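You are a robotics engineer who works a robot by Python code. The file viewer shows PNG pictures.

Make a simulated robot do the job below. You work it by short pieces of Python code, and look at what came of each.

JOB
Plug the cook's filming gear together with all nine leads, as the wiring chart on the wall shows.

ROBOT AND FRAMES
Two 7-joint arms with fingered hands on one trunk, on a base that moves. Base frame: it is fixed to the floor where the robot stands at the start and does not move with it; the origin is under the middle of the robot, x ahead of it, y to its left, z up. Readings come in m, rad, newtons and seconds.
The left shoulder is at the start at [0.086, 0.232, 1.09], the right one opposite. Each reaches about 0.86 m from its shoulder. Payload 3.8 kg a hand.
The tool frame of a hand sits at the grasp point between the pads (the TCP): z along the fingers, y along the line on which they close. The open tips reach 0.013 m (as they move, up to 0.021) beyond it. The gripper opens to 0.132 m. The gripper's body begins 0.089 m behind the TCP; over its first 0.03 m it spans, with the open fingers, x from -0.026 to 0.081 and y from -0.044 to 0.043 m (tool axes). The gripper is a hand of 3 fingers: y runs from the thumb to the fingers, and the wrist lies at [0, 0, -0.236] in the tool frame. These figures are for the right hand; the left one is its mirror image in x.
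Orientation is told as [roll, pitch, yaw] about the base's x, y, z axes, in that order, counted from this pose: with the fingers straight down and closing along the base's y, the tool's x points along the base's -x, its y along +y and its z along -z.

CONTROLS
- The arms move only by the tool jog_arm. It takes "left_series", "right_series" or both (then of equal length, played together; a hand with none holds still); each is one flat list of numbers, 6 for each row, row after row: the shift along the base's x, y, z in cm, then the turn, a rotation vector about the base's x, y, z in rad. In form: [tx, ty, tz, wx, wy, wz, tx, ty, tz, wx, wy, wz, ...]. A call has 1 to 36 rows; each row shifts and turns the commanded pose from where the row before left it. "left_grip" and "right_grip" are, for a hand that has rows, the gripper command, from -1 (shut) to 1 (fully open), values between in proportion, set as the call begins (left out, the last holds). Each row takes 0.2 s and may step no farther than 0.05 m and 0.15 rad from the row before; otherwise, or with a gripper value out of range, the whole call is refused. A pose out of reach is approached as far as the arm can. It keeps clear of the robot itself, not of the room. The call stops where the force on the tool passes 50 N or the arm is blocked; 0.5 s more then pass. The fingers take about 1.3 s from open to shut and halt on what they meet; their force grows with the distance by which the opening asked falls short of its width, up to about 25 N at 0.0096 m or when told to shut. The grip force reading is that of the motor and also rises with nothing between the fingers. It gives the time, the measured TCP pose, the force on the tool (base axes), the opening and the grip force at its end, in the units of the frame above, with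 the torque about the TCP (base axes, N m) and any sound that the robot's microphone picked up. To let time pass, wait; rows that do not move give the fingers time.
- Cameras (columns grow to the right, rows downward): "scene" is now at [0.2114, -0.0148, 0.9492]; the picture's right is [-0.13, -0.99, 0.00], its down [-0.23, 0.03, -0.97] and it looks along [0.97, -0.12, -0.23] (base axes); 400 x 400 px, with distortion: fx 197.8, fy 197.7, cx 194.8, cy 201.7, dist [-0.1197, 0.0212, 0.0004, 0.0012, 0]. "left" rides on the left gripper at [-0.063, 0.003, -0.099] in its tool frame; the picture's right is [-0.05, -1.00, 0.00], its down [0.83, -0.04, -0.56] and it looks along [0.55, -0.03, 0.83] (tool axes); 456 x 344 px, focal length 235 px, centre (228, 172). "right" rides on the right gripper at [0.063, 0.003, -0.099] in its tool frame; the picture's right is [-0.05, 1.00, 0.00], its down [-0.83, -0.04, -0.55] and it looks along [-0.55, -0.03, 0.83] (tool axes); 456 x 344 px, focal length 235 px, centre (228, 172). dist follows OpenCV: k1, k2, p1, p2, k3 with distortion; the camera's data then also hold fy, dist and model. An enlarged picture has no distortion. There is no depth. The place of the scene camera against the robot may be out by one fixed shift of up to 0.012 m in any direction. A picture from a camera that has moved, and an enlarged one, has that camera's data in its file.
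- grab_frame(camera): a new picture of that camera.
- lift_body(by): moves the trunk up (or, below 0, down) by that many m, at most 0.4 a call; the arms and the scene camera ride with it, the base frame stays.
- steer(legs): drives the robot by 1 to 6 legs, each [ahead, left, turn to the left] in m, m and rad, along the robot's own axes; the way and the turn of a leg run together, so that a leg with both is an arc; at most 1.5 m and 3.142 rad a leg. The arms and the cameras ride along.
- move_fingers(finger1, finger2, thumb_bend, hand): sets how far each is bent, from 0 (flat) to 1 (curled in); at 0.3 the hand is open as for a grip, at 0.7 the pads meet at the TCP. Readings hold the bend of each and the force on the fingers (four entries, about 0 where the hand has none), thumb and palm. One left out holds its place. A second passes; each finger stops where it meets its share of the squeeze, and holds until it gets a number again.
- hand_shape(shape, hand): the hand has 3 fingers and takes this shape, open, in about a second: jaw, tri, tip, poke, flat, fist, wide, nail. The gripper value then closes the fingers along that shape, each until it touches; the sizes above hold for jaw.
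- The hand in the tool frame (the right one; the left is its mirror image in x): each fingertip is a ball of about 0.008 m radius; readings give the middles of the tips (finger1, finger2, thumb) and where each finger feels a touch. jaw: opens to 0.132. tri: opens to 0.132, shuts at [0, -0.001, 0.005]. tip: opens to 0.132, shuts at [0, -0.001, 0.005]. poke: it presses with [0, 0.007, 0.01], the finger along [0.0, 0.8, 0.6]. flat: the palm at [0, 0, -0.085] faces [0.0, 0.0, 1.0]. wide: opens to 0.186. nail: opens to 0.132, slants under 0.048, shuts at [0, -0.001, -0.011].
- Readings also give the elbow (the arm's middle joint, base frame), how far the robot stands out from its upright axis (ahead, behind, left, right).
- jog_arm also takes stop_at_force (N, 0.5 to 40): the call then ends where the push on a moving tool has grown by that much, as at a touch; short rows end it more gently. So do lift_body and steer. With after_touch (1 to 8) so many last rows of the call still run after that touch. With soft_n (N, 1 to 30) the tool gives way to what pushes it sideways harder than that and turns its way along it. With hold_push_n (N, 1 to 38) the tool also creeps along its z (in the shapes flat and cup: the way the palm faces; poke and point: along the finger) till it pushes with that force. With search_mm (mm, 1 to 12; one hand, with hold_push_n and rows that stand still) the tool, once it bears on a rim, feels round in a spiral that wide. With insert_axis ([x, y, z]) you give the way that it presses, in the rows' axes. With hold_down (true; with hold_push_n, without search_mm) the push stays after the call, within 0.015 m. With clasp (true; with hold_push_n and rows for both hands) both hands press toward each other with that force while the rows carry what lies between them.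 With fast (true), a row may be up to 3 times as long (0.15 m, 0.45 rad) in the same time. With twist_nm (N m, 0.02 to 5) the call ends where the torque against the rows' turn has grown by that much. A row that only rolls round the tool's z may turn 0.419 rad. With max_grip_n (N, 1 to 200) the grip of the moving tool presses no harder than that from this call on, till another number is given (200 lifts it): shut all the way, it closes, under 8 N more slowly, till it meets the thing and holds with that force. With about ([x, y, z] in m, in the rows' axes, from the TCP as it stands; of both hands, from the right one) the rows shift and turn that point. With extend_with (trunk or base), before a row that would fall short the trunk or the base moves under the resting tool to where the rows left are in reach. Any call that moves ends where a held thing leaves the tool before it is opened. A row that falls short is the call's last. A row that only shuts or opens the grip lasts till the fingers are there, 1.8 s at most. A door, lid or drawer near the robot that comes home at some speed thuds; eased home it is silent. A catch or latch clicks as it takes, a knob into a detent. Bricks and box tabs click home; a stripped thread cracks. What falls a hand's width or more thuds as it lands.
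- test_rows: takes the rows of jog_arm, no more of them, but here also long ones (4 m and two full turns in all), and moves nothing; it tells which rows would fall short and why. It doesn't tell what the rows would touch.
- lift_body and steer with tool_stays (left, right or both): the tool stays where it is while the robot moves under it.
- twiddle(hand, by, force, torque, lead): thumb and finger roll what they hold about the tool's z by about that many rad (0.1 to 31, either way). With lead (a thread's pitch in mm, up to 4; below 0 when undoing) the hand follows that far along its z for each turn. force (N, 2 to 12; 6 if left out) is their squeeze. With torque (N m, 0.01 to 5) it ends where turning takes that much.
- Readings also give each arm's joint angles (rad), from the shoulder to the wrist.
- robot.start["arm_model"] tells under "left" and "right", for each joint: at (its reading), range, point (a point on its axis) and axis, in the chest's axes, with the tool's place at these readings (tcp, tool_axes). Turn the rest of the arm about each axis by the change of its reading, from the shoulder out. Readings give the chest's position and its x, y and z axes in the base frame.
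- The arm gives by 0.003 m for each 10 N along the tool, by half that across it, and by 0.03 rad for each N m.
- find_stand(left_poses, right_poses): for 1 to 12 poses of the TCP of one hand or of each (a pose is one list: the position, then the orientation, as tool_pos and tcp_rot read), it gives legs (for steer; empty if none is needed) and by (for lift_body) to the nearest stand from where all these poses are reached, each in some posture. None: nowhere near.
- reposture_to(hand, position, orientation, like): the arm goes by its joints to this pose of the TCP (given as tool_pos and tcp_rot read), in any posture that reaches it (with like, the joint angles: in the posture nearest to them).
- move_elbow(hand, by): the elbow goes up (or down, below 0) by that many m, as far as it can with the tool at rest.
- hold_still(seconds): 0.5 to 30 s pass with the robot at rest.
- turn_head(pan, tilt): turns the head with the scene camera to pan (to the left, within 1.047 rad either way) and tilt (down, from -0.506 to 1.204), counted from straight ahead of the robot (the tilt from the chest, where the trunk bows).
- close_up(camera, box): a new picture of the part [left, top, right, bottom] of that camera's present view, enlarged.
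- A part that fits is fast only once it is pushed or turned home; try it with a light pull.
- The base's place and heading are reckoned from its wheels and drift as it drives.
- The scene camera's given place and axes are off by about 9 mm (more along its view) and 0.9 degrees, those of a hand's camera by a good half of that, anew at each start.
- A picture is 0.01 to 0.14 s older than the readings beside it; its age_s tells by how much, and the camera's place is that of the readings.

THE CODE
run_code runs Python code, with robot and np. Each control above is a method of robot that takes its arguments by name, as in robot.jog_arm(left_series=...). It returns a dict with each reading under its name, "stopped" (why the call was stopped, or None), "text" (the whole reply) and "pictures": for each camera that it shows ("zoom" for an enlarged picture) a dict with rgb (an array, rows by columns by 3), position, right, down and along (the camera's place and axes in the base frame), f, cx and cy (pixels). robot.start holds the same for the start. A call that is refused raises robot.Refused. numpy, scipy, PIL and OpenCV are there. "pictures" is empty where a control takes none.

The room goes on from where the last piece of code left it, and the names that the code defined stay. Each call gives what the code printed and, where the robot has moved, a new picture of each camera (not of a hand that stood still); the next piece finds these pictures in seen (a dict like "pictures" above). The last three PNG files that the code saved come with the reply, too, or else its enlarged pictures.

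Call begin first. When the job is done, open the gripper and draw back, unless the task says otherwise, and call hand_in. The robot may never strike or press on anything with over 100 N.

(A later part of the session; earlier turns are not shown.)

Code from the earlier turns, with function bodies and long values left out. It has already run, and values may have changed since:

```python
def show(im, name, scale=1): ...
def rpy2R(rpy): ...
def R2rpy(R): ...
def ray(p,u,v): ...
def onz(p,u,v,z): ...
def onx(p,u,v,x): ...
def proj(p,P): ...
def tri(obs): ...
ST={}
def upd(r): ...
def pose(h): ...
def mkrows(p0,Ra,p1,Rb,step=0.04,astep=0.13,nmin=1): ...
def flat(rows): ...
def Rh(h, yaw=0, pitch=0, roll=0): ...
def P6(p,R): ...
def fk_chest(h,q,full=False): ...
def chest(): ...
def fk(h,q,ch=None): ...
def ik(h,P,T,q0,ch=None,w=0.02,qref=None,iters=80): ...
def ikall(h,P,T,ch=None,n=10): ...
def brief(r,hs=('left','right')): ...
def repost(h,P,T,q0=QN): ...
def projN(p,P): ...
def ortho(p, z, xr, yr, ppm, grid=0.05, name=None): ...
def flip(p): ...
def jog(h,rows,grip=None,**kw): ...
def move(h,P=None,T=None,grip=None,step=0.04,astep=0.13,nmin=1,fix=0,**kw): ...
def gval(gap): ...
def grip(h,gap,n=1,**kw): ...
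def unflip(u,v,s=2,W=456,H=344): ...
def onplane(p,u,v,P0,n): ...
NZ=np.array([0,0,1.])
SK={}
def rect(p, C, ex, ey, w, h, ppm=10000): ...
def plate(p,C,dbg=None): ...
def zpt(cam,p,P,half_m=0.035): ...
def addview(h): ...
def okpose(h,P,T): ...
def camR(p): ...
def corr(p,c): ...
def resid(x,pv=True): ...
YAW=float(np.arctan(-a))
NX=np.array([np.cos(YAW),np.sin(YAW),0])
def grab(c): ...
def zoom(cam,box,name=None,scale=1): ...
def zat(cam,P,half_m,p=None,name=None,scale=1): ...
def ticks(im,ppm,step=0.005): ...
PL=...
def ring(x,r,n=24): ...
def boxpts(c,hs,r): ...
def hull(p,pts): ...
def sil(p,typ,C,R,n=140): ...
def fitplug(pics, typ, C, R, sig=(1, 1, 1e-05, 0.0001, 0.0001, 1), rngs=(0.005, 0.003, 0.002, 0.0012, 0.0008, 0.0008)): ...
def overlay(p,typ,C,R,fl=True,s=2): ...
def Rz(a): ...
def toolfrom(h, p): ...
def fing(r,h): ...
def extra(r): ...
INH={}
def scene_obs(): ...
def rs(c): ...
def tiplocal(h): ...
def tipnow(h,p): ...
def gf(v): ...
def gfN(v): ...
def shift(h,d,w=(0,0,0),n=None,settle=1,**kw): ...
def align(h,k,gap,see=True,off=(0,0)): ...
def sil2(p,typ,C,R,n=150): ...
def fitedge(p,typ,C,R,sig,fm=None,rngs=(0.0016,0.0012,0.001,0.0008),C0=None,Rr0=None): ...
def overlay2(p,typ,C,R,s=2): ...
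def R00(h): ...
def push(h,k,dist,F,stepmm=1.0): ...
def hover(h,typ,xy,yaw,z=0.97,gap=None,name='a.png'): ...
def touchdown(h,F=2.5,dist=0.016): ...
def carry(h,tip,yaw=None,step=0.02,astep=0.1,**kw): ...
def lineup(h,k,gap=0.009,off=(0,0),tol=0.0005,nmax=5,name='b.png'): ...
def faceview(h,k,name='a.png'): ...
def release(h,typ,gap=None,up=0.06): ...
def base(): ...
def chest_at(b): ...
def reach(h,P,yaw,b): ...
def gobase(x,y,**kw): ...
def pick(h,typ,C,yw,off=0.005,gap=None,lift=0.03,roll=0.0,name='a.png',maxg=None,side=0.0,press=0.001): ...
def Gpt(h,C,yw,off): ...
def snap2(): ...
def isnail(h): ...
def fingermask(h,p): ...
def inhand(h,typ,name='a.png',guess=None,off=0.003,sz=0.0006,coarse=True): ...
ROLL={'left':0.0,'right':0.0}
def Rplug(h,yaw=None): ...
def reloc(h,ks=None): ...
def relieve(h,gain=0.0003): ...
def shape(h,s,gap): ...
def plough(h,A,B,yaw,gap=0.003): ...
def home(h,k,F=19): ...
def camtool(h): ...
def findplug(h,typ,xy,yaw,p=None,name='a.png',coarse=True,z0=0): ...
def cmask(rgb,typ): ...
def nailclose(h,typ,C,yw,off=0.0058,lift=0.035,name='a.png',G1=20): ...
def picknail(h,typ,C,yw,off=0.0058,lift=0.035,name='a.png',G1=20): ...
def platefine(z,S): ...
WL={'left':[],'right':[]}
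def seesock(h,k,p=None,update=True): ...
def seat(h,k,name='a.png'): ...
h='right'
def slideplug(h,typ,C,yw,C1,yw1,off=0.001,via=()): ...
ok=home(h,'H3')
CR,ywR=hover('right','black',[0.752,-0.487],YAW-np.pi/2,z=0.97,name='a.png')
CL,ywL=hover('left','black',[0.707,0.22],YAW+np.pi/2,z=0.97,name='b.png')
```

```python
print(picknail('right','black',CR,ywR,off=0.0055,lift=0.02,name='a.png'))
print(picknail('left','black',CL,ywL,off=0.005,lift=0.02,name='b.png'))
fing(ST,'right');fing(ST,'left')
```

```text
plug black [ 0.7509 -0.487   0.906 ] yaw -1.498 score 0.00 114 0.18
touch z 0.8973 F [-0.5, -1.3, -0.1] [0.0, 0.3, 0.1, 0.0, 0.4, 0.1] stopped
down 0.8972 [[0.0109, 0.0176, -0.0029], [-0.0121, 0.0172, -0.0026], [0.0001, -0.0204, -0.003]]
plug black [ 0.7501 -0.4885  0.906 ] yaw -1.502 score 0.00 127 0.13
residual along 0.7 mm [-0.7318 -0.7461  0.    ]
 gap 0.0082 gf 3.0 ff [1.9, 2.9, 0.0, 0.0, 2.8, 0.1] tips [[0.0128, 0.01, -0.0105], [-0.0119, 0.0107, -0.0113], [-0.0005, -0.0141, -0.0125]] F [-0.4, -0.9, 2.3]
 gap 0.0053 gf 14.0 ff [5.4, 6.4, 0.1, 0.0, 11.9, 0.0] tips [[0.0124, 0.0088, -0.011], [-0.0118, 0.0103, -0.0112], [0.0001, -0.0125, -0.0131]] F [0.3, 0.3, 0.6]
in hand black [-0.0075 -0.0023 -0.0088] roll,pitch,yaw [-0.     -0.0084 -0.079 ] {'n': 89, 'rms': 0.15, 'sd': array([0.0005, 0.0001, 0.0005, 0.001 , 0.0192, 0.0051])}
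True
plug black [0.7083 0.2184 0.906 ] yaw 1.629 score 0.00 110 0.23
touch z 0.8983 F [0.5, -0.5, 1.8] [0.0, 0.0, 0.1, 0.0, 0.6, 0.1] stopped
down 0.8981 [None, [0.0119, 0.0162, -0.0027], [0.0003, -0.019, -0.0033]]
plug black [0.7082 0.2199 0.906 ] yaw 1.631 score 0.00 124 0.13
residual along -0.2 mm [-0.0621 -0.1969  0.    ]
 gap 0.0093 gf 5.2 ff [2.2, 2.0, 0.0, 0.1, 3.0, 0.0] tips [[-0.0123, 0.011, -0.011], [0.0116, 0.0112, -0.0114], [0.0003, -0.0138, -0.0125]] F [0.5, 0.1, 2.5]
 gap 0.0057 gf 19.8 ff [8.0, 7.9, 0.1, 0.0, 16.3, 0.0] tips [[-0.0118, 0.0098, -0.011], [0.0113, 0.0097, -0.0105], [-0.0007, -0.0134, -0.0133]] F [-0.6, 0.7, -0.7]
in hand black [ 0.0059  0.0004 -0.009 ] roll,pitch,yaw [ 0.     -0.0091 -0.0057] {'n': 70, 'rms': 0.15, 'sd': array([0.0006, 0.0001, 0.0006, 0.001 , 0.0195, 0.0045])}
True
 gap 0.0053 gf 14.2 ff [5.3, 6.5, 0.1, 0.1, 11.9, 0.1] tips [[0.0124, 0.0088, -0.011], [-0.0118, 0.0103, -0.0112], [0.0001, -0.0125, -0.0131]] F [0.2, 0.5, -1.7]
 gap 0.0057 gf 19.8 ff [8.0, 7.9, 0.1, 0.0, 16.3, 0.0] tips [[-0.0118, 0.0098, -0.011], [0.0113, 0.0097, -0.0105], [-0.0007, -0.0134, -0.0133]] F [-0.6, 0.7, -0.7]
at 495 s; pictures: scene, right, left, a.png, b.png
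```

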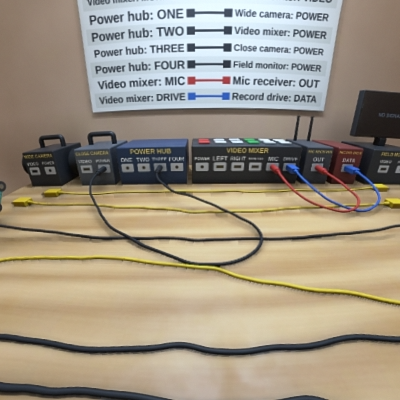

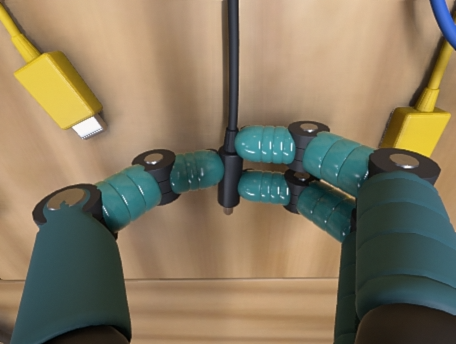

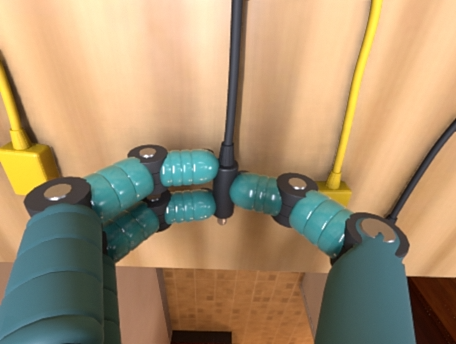

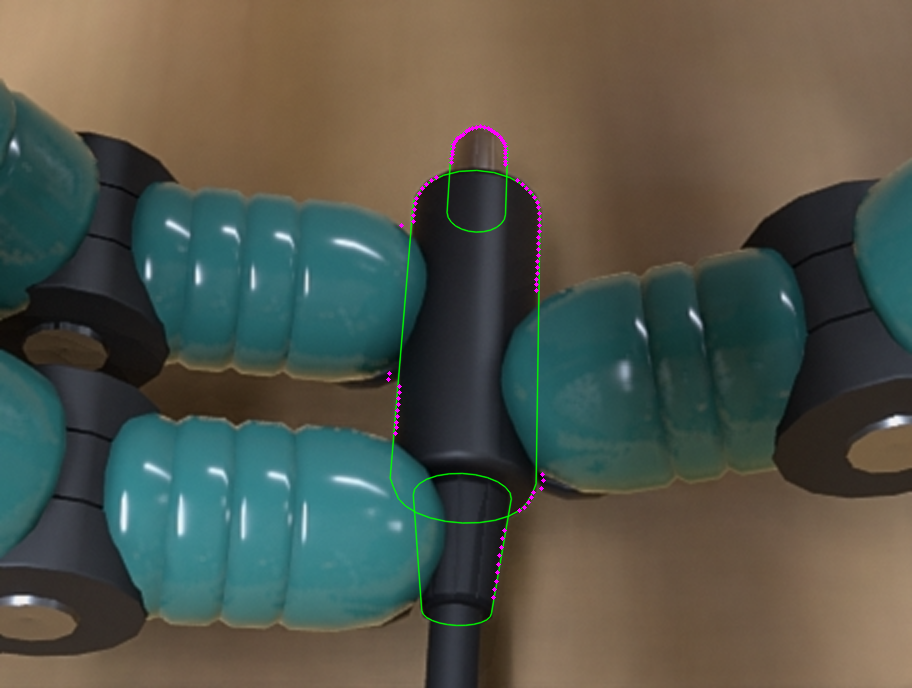

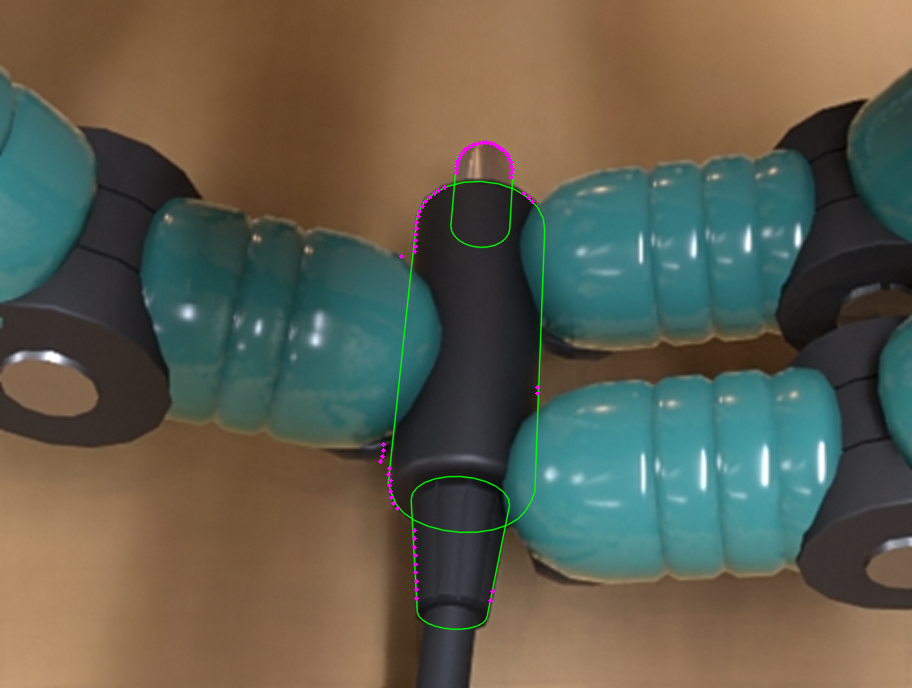

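```python
def plugpos(h):
    P,T=pose(h);return P+T@INH[h][1]
def carry2(CL,yL,CR,yR,step=0.02,astep=0.1):
    tg={}
    for h,C,y in(('left',CL,yL),('right',CR,yR)):
        T=Rplug(h,y);tg[h]=(np.asarray(C)-T@INH[h][1],T)
    n=max(len(mkrows(*pose(h),*tg[h],step,astep)) for h in tg)
    rows={h:mkrows(*pose(h),*tg[h],step,astep,n) for h in tg}
    for i in range(0,n,36):
        r=upd(robot.jog_arm(left_series=flat(rows['left'][i:i+36]),right_series=flat(rows['right'][i:i+36])));extra(r)
        if r['stopped']:break
    for h in tg:print(h,np.round(plugpos(h),3),'err',round(np.linalg.norm(pose(h)[0]-tg[h][0]),4),'F',r[h+'_force'],'gap',r[h+'_finger_gap'],r[h+'_gripper_force'],'q',np.round(r[h+'_joint angles'],2))
    print('span',np.linalg.norm(plugpos('left')-plugpos('right')));return r
YL,YR=YAW+np.pi/2,YAW-np.pi/2
r=carry2([0.70,0.215,0.985],YL,[0.745,-0.483,0.985],YR)
show(grab('scene')['rgb'],'a.png',2)
r=carry2([0.625,0.21,0.985],YL,[0.67,-0.488,0.985],YR,step=0.01)
show(grab('scene')['rgb'],'b.png',2)
```

```text
left [0.7   0.216 0.986] err 0.0011 F [0.0, -0.1, -0.7] gap 0.0057 19.7 q [ 1.3   1.42 -1.05  1.93  1.67 -1.54  0.82]
right [ 0.745 -0.484  0.984] err 0.0009 F [0.1, 0.5, -0.3] gap 0.0055 13.8 q [ 1.6   1.58 -1.49  1.89  1.77 -1.37  0.56]
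span 0.7009231690656808
left [0.625 0.21  0.984] err 0.0006 F [-0.6, 0.1, 1.0] gap 0.0056 19.5 q [ 1.22  1.61 -1.01  2.22  1.71 -1.46  0.93]
right [ 0.671 -0.487  0.987] err 0.0023 F [-0.5, 0.4, 0.0] gap 0.0043 16.3 q [ 1.56  1.78 -1.47  2.17  1.76 -1.33  0.62]
span 0.6982495463017699
at 499 s; pictures: scene, right, left, a.png, b.png
```

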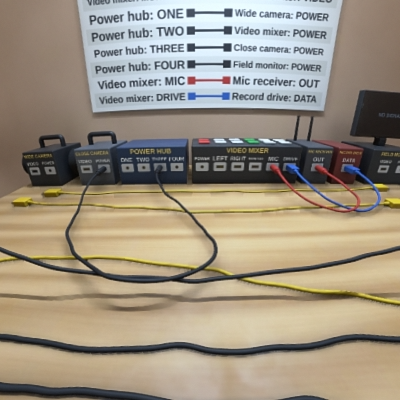

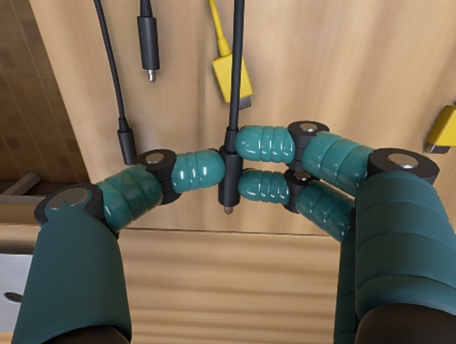

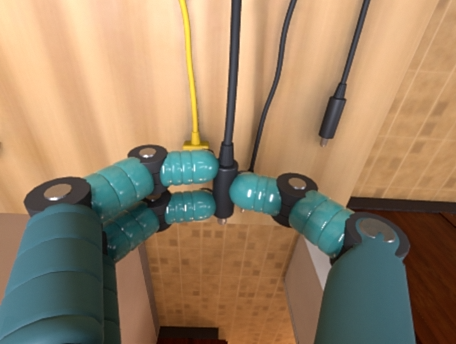

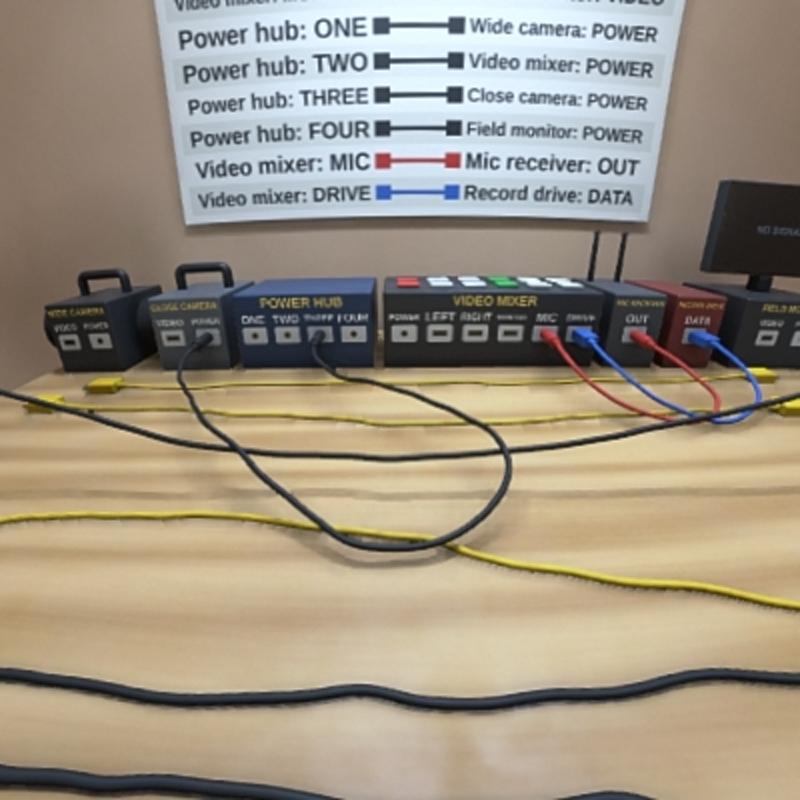

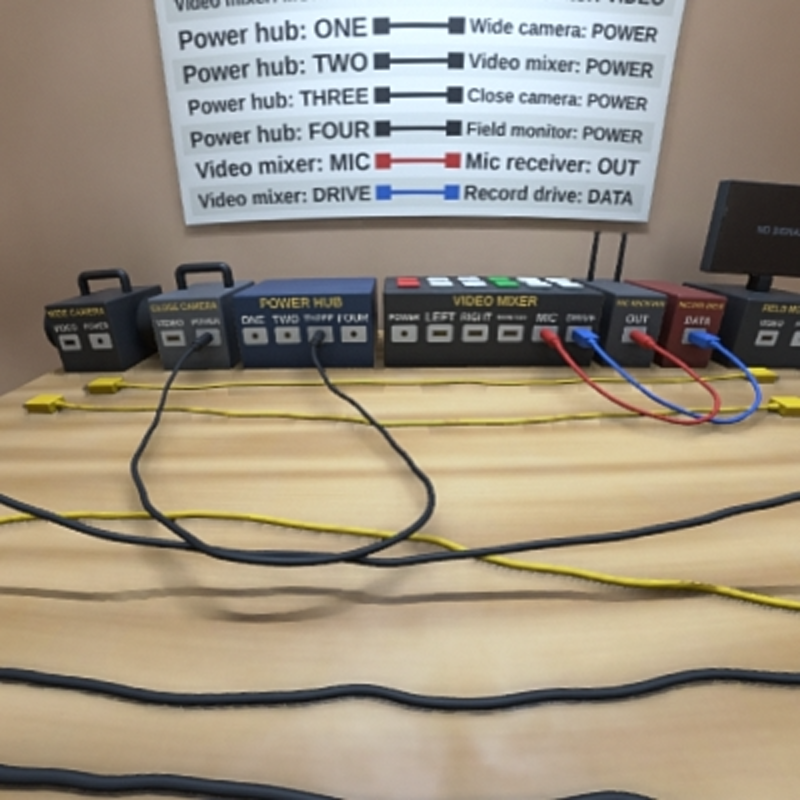

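```python
gobase(0.25,-0.14)
fing(ST,'right');fing(ST,'left')
show(grab('scene')['rgb'],'b.png',2)
```

```text
base [0.2506, -0.139, 0.072] None
 gap 0.0043 gf 16.3 ff [6.4, 7.4, 0.1, 0.1, 13.8, 0.0] tips [[0.0124, 0.0088, -0.011], [-0.0119, 0.0095, -0.0098], [-0.0001, -0.0115, -0.0123]] F [0.4, 1.3, -0.2]
 gap 0.0055 gf 20.0 ff [7.2, 8.3, 0.0, 0.0, 16.5, 0.0] tips [[-0.0118, 0.0098, -0.011], [0.0113, 0.0097, -0.0105], [0.0001, -0.0137, -0.0122]] F [-0.4, 0.8, 0.4]
at 501 s; pictures: scene, right, left, b.png
```

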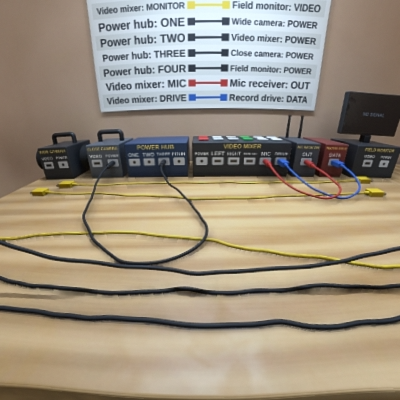

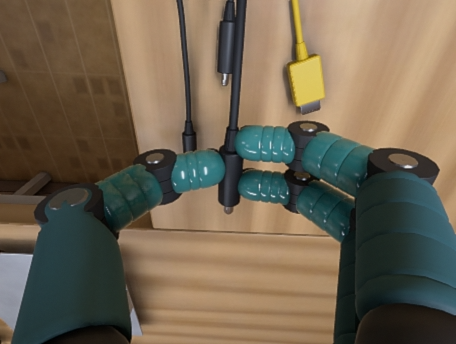

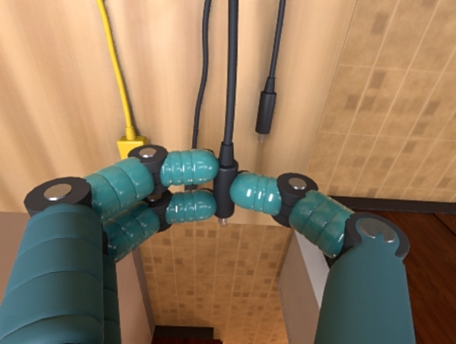

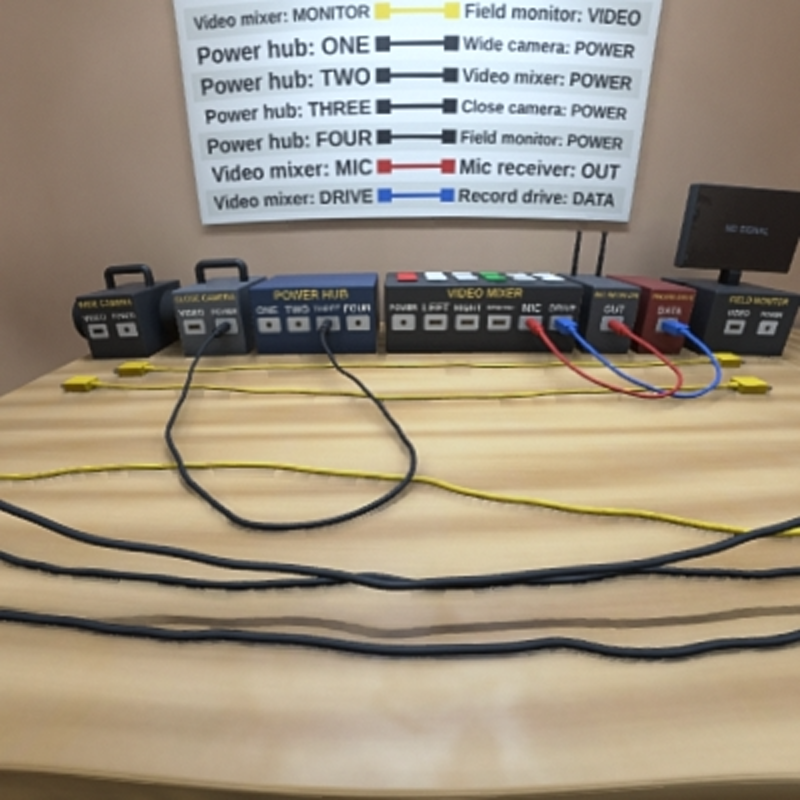

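```python
r=carry2([0.68,0.20,1.03],YL,[0.72,-0.495,1.03],YR)
gobase(0.32,-0.13)
r=carry2([0.74,0.34,1.04],YL,[0.80,-0.33,1.04],YR+0.4)
r=carry2([0.71,0.47,1.02],YL,[0.84,-0.13,0.99],YAW-0.3)
r=carry('right',SK['MP']-NX*0.07+NZ*0.012)
reloc('right')
inhand('right','black',guess=INH['right'][1:],coarse=False,off=0.007)
show(grab('scene')['rgb'],'b.png',2)
```

```text
left [0.677 0.198 1.03 ] err 0.0034 F [0.6, 0.3, -0.8] gap 0.0054 19.8 q [ 1.4   1.34 -1.    1.82  1.7  -1.67  0.82]
right [ 0.719 -0.495  1.031] err 0.0016 F [0.1, 0.4, -0.4] gap 0.0037 16.2 q [ 1.62  1.54 -1.4   1.75  1.81 -1.5   0.48]
span 0.6939243664530449
base [0.3231, -0.1291, 0.074] None
left [0.74  0.341 1.041] err 0.0017 F [-0.4, 0.4, 0.2] gap 0.0054 20.2 q [ 1.28  1.53 -0.95  1.61  1.72 -1.66  0.42]
right [ 0.8   -0.329  1.04 ] err 0.0014 F [-0.6, 0.0, -0.8] gap 0.0037 16.1 q [ 1.72  1.2  -1.35  1.77  1.8  -1.55  0.46]
span 0.6724321067345276
left [0.71  0.468 1.018] err 0.0029 F [0.2, -0.3, 0.0] gap 0.0054 20.2 q [ 1.16  1.65 -0.99  1.36  1.75 -1.58  0.02]
right [ 0.842 -0.131  0.989] err 0.0029 F [-0.3, -0.2, -0.5] gap 0.0037 16.3 q [ 1.75  0.61 -1.37  1.34  1.7  -1.52 -0.27]
span 0.6142106564203986
carry [ 0.836 -0.12   0.941] F [-0.5, 0.9, 0.5] gap 0.0037 q [ 1.69  0.56 -1.38  1.3   1.65 -1.48 -0.57]
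reloc [('H4', [-0.7, 3.9]), ('MP', [-0.9, 3.0]), ('ML', [-1.0, 2.5])]
in hand black [-0.0072 -0.0021 -0.0087] roll,pitch,yaw [-0.      0.0101 -0.0826] {'n': 89, 'rms': 0.17, 'sd': array([0.0005, 0.0001, 0.0005, 0.001 , 0.0197, 0.0054])}
at 512 s; pictures: scene, right, left, a.png, b.png
```

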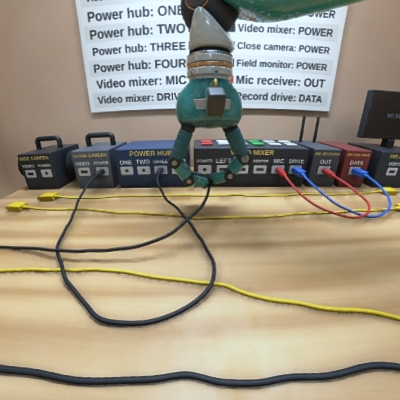

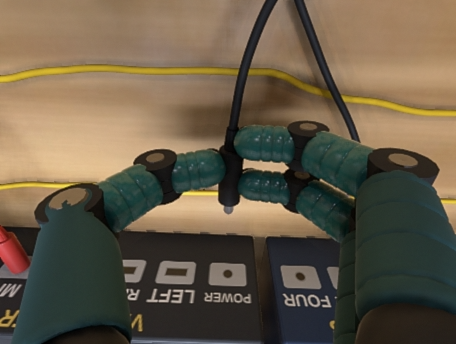

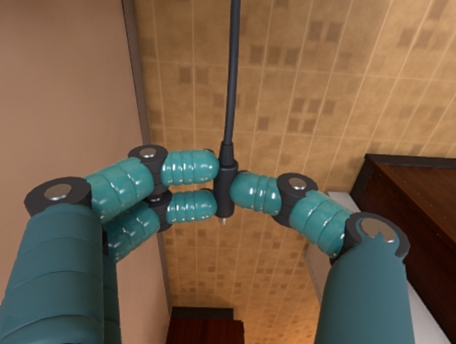

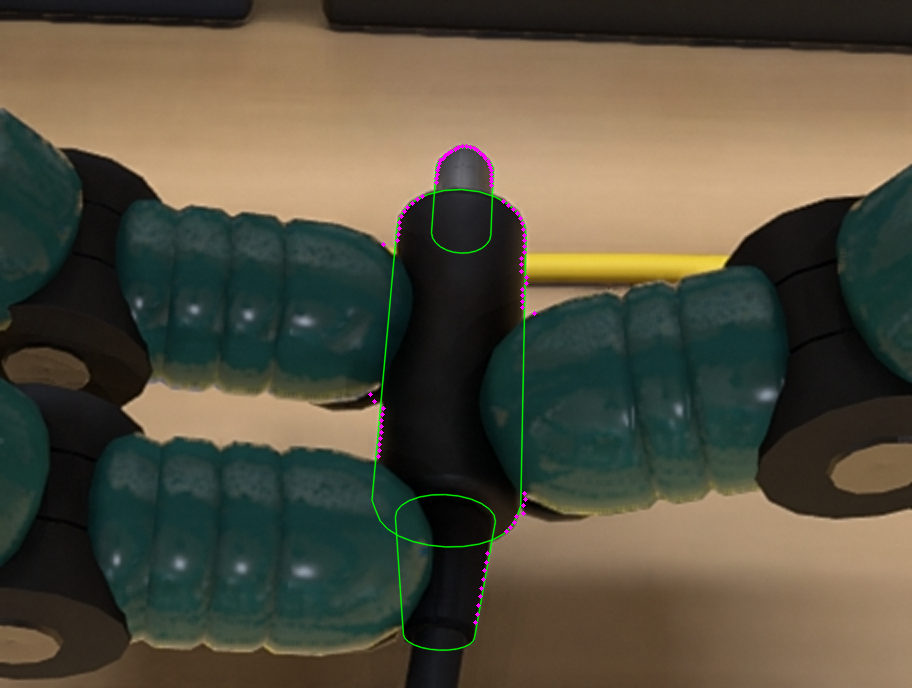

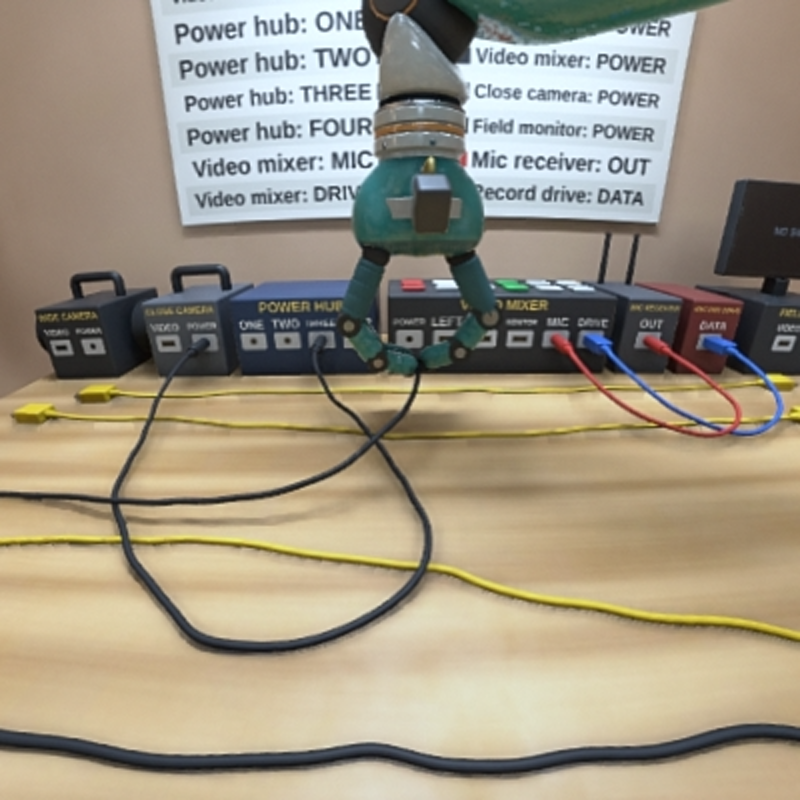

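```python
r=move('left',pose('left')[0]+[0.01,-0.02,0],step=0.01)
h='right'
carry(h,SK['MP']-NX*0.025)
if lineup(h,'MP',gap=0.013):
    r=push(h,'MP',0.02,3.5)
    faceview(h,'MP','a.png')
```

```text
carry [ 0.881 -0.114  0.93 ] F [-0.4, -0.4, -0.5] gap 0.0037 q [ 1.69  0.45 -1.38  1.03  1.62 -1.48 -0.73]
socket MP shift [-0.2 -0.1] w 27.78 h 18.52 w0 27.57 dz 0.5
  err [-12.7   1.7  -1.3] ang [ 0.0022 -0.0013  0.0022]
socket MP shift [ 1.7 -1.1] w 27.73 h 18.48 w0 27.59 dz 0.4
  err [0.7 0.2 0.5] ang [0.0014 0.0006 0.0032]
push: tip-socket [0.4 1.1 0.3] F [-0.3 -0.5  0.4] M [0.02, -0.03, -0.03] ff [8.5, 8.8, 0.0, 0.1, 18.9, 0.1]
 >> stopped in row 16 (right hand): the force on the tool changed by as much as was asked; the commanded pose now lies on the row's line, as far along as the tool got
at 518 s; pictures: scene, right, left, b.png, a.png
```

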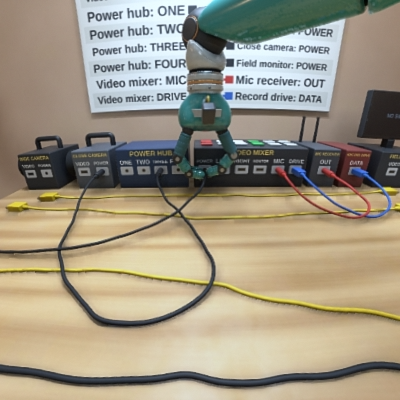

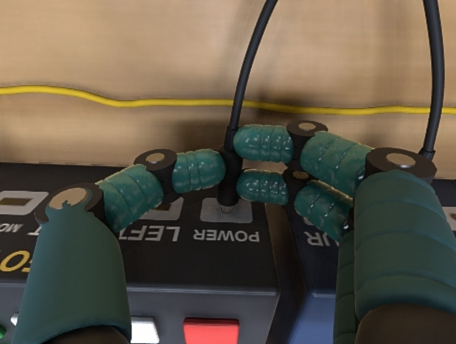

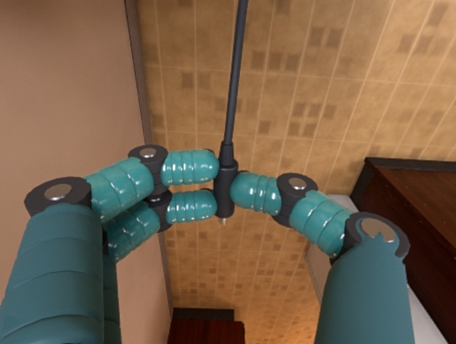

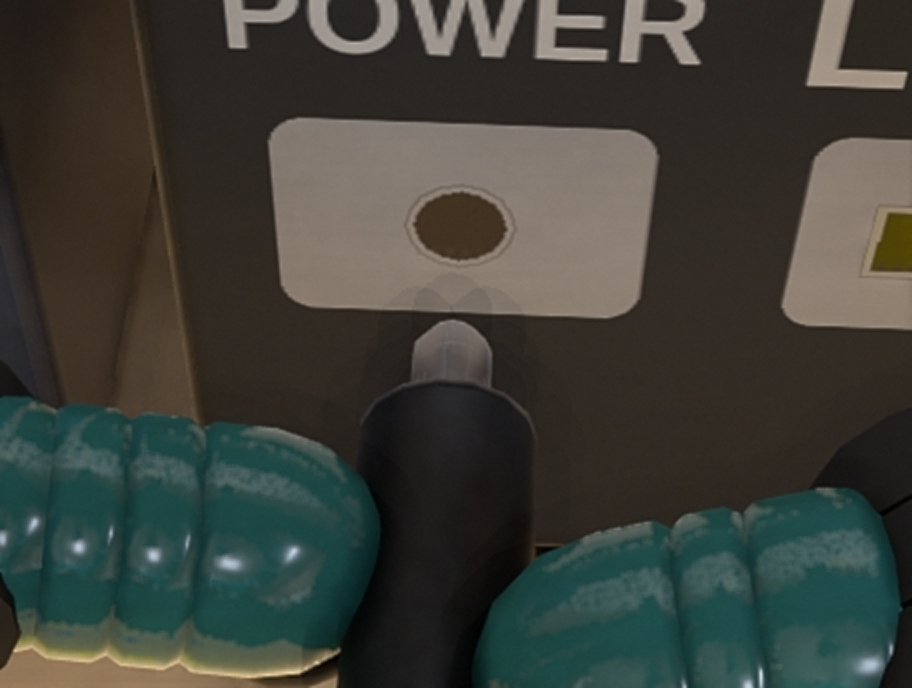

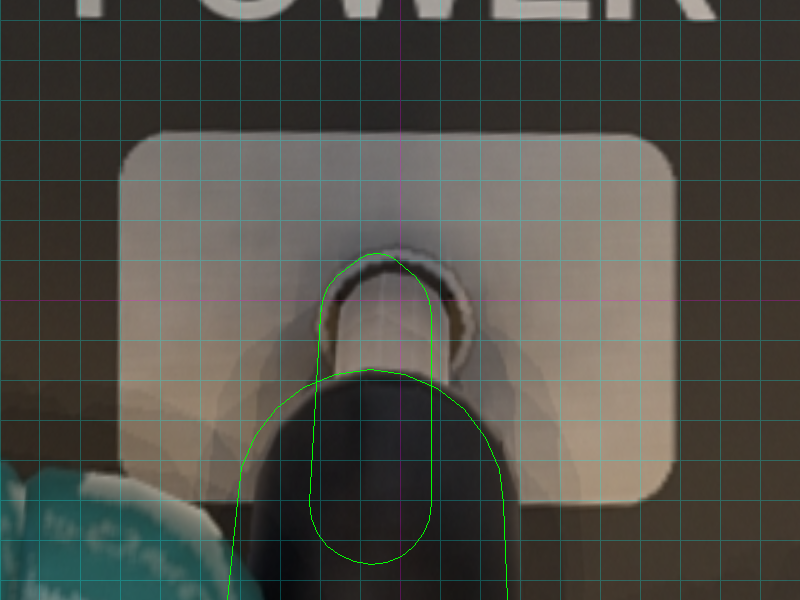

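```python
ok=home(h,'MP');print(ok)
if ok:
    seat(h,'MP','c.png');release(h,'black',gap=0.02)
    r=move(h,[0.78,-0.35,1.06],Rh(h,YAW,0))
    h='left'
    carry(h,[0.76,0.27,1.10],YAW+0.9)
    carry(h,[0.83,0.06,1.08],YAW+0.2)
    show(grab('scene')['rgb'],'b.png',2)
else: faceview(h,'MP')
```

```text
side load [-0.9 -0.4  0.6]
push: tip-socket [3.5 0.8 0.3] F [-5.3 -1.7 -0.5] M [-0.03, -0.05, -0.05] ff [9.2, 9.0, 0.0, 0.0, 20.1, 0.0]
 >> stopped in row 11 (right hand): the force on the tool changed by as much as was asked; the commanded pose now lies on the row's line, as far along as the tool got
side load [-4.4 -1.5  0.1]
  now [-3.6  0.3 -0. ]
push: tip-socket [ 8.9  1.2 -1.1] F [-6.9 -2.5  1.6] M [0.01, -0.06, -0.05] ff [10.6, 9.7, 0.1, 0.0, 21.9, 0.0]
 >> heard: snap | stopped in row 12 (right hand): the force on the tool changed by as much as was asked; the commanded pose now lies on the row's line, as far along as the tool got
True
 gap 0.0046 gf 20.3 ff [7.5, 8.4, 0.0, 0.0, 16.2, 0.0] tips [[0.0123, 0.0086, -0.0121], [-0.0122, 0.0086, -0.0114], [-0.0009, -0.0125, -0.0128]] F [0.9, 0.6, 0.2]
push: tip-socket [5.9 0.6 0.1] F [-4.  -2.   1.3] M [0.02, 0.01, -0.01] ff [8.8, 8.3, 0.1, 0.0, 18.5, 0.0]
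 >> stopped in row 8 (right hand): the force on the tool changed by as much as was asked; the commanded pose now lies on the row's line, as far along as the tool got
 gap 0.0196 gf 0.2 ff [0.0, 0.0, 0.0, 0.1, 0.1, 0.1] tips [[0.0124, 0.0185, -0.0111], [-0.0112, 0.0184, -0.0112], [-0.0003, -0.0198, -0.0115]] F [0.1, -0.3, 0.3]
 gap 0.0198 gf 0.1 ff [0.0, 0.0, 0.0, 0.0, 0.1, 0.0] tips [[0.0124, 0.0185, -0.0111], [-0.0112, 0.0184, -0.0112], [-0.0003, -0.0198, -0.0115]] F [-0.6, 0.5, 0.5]
carry [0.743 0.245 1.091] F [0.6, -0.2, -0.1] gap 0.0053 q [ 1.44  1.39 -0.89  1.7   1.76 -1.84  0.02]
carry [0.799 0.051 1.072] F [0.0, 0.1, -0.6] gap 0.0047 q [ 1.69  0.92 -1.09  1.56  1.72 -1.78 -0.34]
at 545 s; pictures: scene, right, left, c.png, b.png
```

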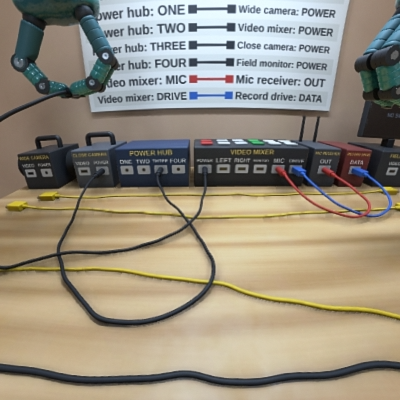

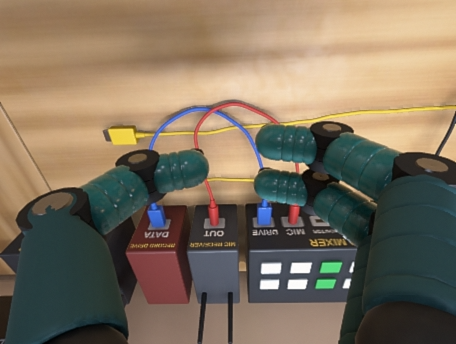

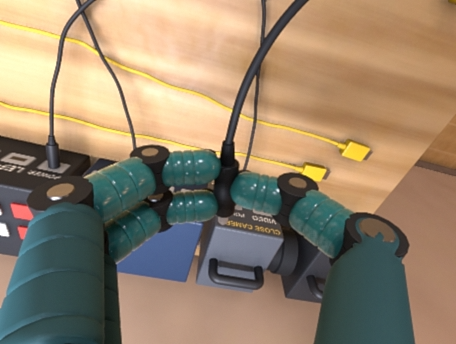

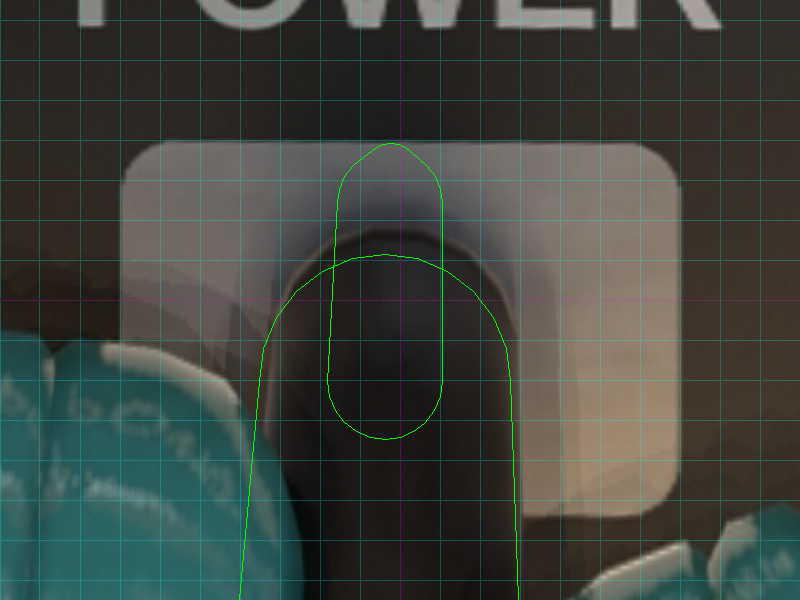

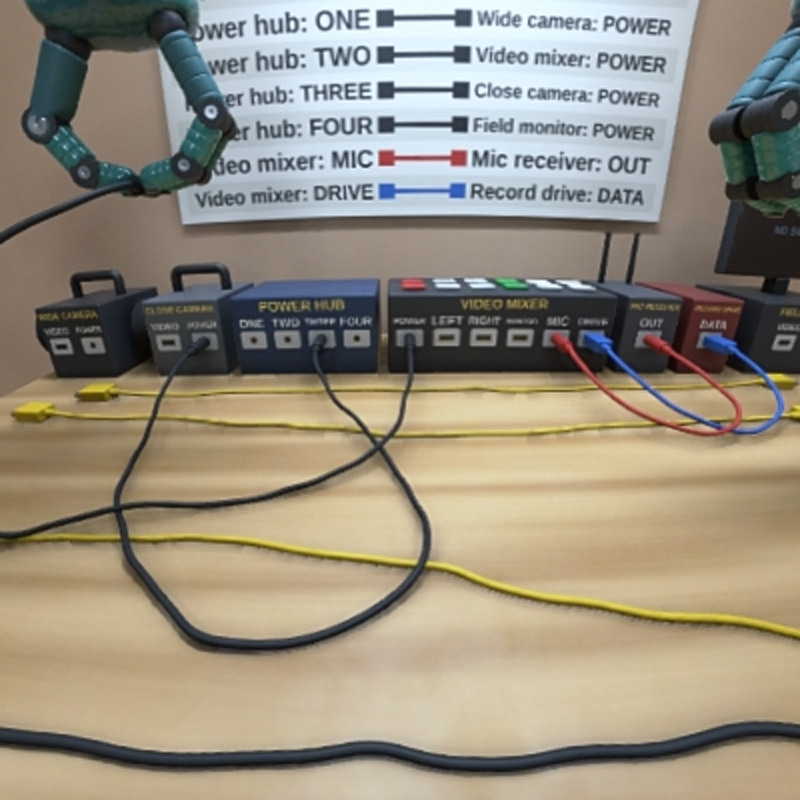

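```python
ROLL[h]=-0.17
carry(h,SK['H2']-NX*0.07+NZ*0.05)
carry(h,SK['H2']-NX*0.075+NZ*0.012)
reloc(h)
old=INH[h];inhand(h,'black',guess=INH[h][1:],coarse=False,off=0.006,name='c.png')
carry(h,SK['H2']-NX*0.025)
if lineup(h,'H2',gap=0.013):
    r=push(h,'H2',0.02,3.5)
    faceview(h,'H2','a.png')
```

```text
carry [0.829 0.007 0.979] F [0.0, -0.1, -0.5] gap 0.0047 q [ 1.52  0.81 -1.1   1.47  1.63 -1.53 -0.6 ]
carry [0.826 0.007 0.942] F [-0.2, -0.6, 0.3] gap 0.0047 q [ 1.46  0.8  -1.13  1.49  1.58 -1.49 -0.59]
reloc [('H1', [1.4, -1.2]), ('H2', [1.4, -1.7])]
in hand black [ 0.0052  0.     -0.0089] roll,pitch,yaw [ 0.      0.0008 -0.001 ] {'n': 72, 'rms': 0.17, 'sd': array([0.0005, 0.0001, 0.0006, 0.001 , 0.0187, 0.0049])}
carry [0.876 0.008 0.93 ] F [0.1, 0.0, 1.0] gap 0.0047 q [ 1.48  0.68 -1.13  1.21  1.57 -1.47 -0.77]
socket H2 shift [0.3 0.6] w 27.67 h 18.61 w0 27.63 dz 0.1
  err [-15.    0.   -2.5] ang [ 0.0042 -0.0041  0.0004]
socket H2 shift [2.8 0.5] w 28.09 h 18.89 w0 27.67 dz 1.1
  err [-0.7  0.7  0.3] ang [ 0.0041 -0.0023 -0.0002]
socket not seen H2
at 550 s; pictures: scene, left, c.png
```

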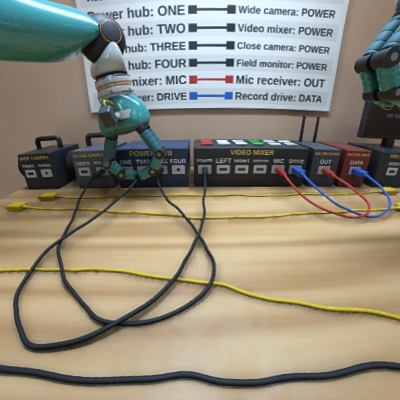

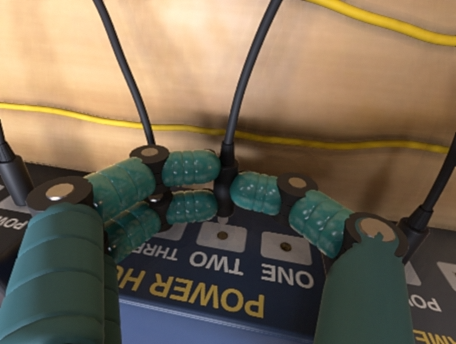

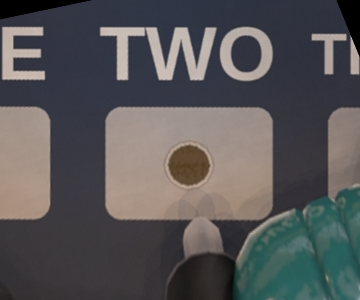

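```python
shift(h,-NX*0.005)
if lineup(h,'H2',gap=0.016):
    r=push(h,'H2',0.023,3.5)
    faceview(h,'H2','a.png')
```

```text
socket H2 shift [-1.3 -1.2] w 27.41 h 18.44 w0 27.65 dz -0.7
  err [-0.5 -0.2 -0.1] ang [ 0.0038 -0.002  -0.0016]
push: tip-socket [-2.   0.1  1.6] F [-0.5 -0.2  0.1] M [-0.04, 0.02, -0.05] ff [7.9, 9.1, 0.0, 0.1, 16.7, 0.0]
 >> stopped in row 19 (left hand): the force on the tool changed by as much as was asked; the commanded pose now lies on the row's line, as far along as the tool got
at 555 s; pictures: scene, left, b.png, a.png
```

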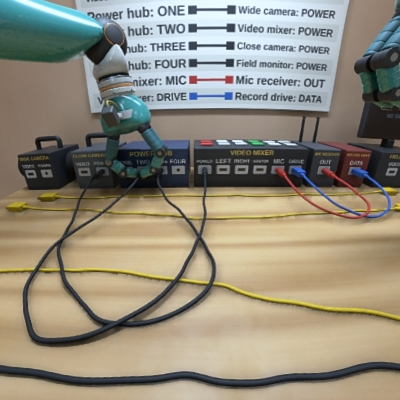

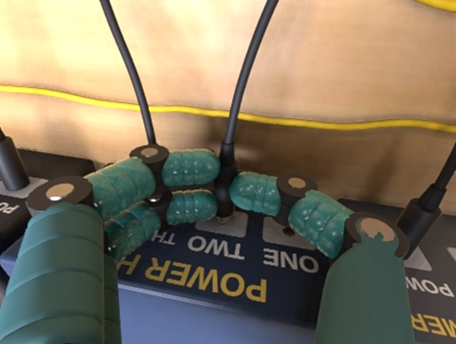

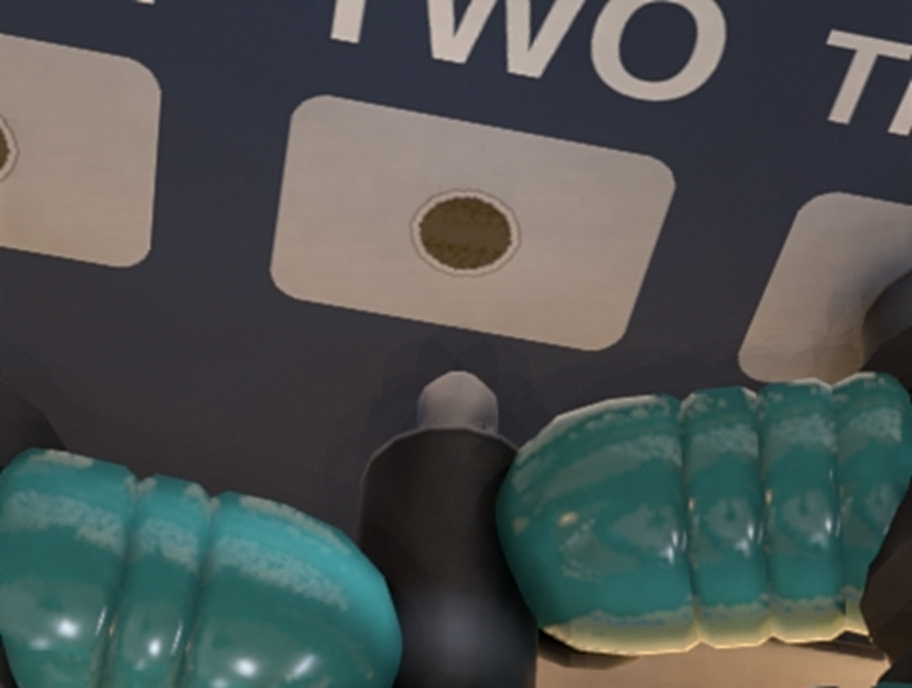

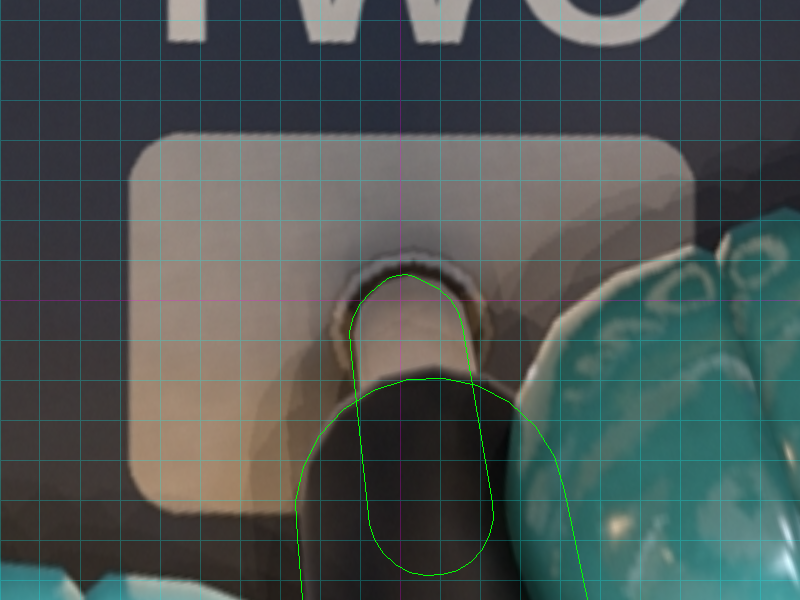

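```python
def home(h,k,F=17):
    for i in range(2):
        relieve(h)
        r=push(h,k,0.012+PL[INH[h][0]]['tl'] if i==0 else 0.013,F if i else 13)
        if 'snap' in r['text']:return True
    return False
ok=home(h,'H2');print(ok);faceview(h,'H2','b.png')
seat(h,'H2','a.png')
```

```text
side load [-0.4  0.1  1.2]
  now [-0.  -0.3  0.9]
push: tip-socket [3.5 0.5 1.1] F [-3.1  0.4  2.6] M [-0.03, -0.06, -0.02] ff [8.5, 11.0, 0.0, 0.0, 17.8, 0.1]
 >> stopped in row 11 (left hand): the force on the tool changed by as much as was asked; the commanded pose now lies on the row's line, as far along as the tool got
side load [-3.   0.7  1.9]
  now [-2.7 -0.8  0.2]
push: tip-socket [5.7 0.2 0.9] F [-7.2  2.8  1.8] M [-0.02, -0.23, -0.18] ff [8.7, 15.6, 0.1, 0.1, 18.4, 0.0]
 >> heard: snap | stopped in row 11 (left hand): the force on the tool changed by as much as was asked; the commanded pose now lies on the row's line, as far along as the tool got
True
 gap 0.0051 gf 20.1 ff [8.4, 8.1, 0.0, 0.0, 15.6, 0.0] tips [[-0.012, 0.0097, -0.0109], [0.0116, 0.0093, -0.0105], [0.0011, -0.013, -0.0115]] F [0.2, -1.3, 1.2]
push: tip-socket [4.7 0.9 1.6] F [-4.2  1.   2. ] M [0.0, -0.13, -0.06] ff [8.9, 9.9, 0.1, 0.0, 17.8, 0.1]
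 >> stopped in row 8 (left hand): the force on the tool changed by as much as was asked; the commanded pose now lies on the row's line, as far along as the tool got
at 571 s; pictures: scene, left, b.png, a.png
```

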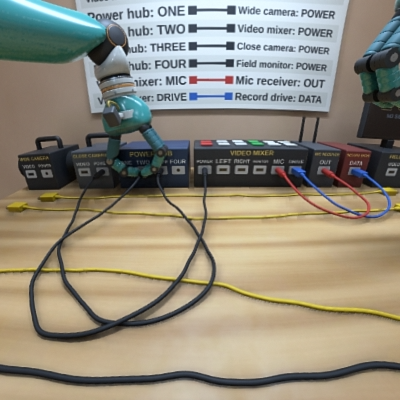

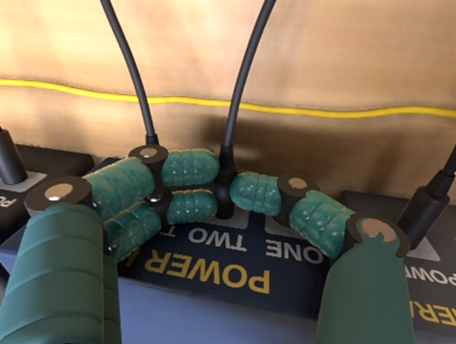

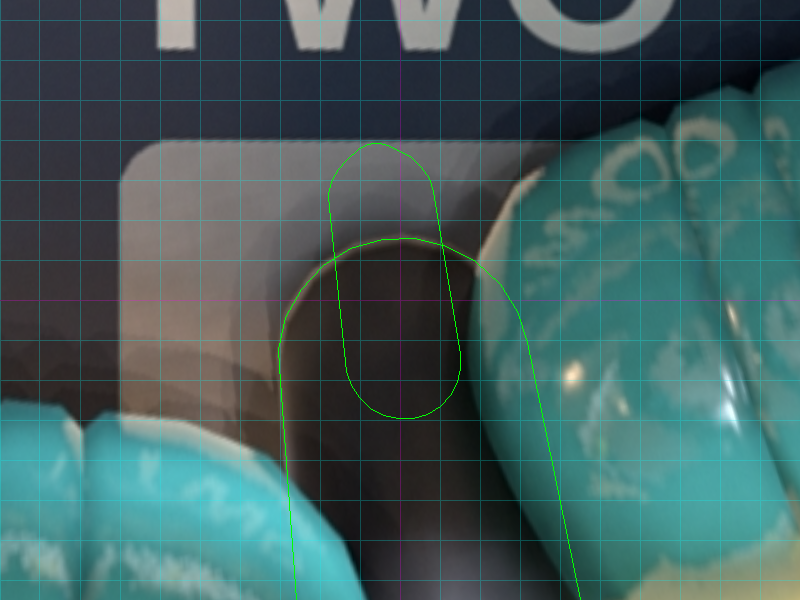

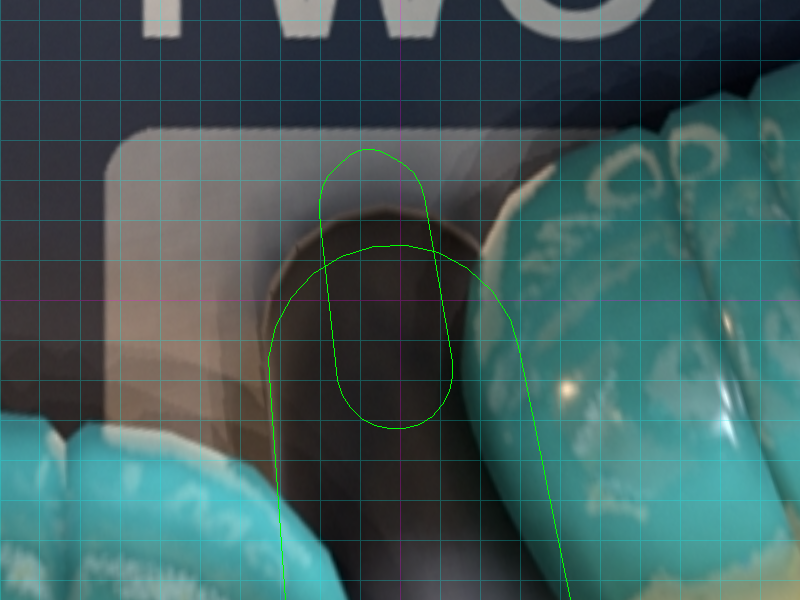

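```python
release(h,'black',gap=0.02);ROLL[h]=0
r=move('left',[0.80,0.22,1.03],Rh('left',YL,0));shape('left','jaw',0.04)
r=move('right',[0.82,-0.47,1.03],Rh('right',YR,0));shape('right','jaw',0.04)
CR,ywR=hover('right','yellow',[0.844,-0.475],YR,z=0.97,name='a.png')
CL,ywL=hover('left','yellow',[0.813,0.232],YL,z=0.97,name='b.png')
```

```text
gap 0.0226 gf 0.1 ff [0.0, 3.2, 0.0, 0.0, 0.0, 0.0] tips [[-0.0119, 0.0179, -0.0114], [0.0123, 0.0198, -0.0111], [-0.0002, -0.0204, -0.012]] F [-2.6, 0.2, 1.0]
 gap 0.0207 gf 0.1 ff [0.0, 0.0, 0.1, 0.0, 0.1, 0.1] tips [[-0.0119, 0.0179, -0.0114], [0.0122, 0.0171, -0.0101], [-0.0002, -0.0204, -0.012]] F [-0.7, 0.0, -0.4]
q [ 1.49  1.35 -1.34  1.51  1.72 -1.47  0.48]
plug yellow [ 0.8433 -0.4739  0.9055] yaw -1.522 score 0.99 150 0.11
q [ 1.4   1.2  -1.14  1.5   1.62 -1.57  0.6 ]
plug yellow [0.8145 0.2327 0.9055] yaw 1.559 score 0.98 147 0.09
at 591 s; pictures: scene, right, left, a.png, b.png
```

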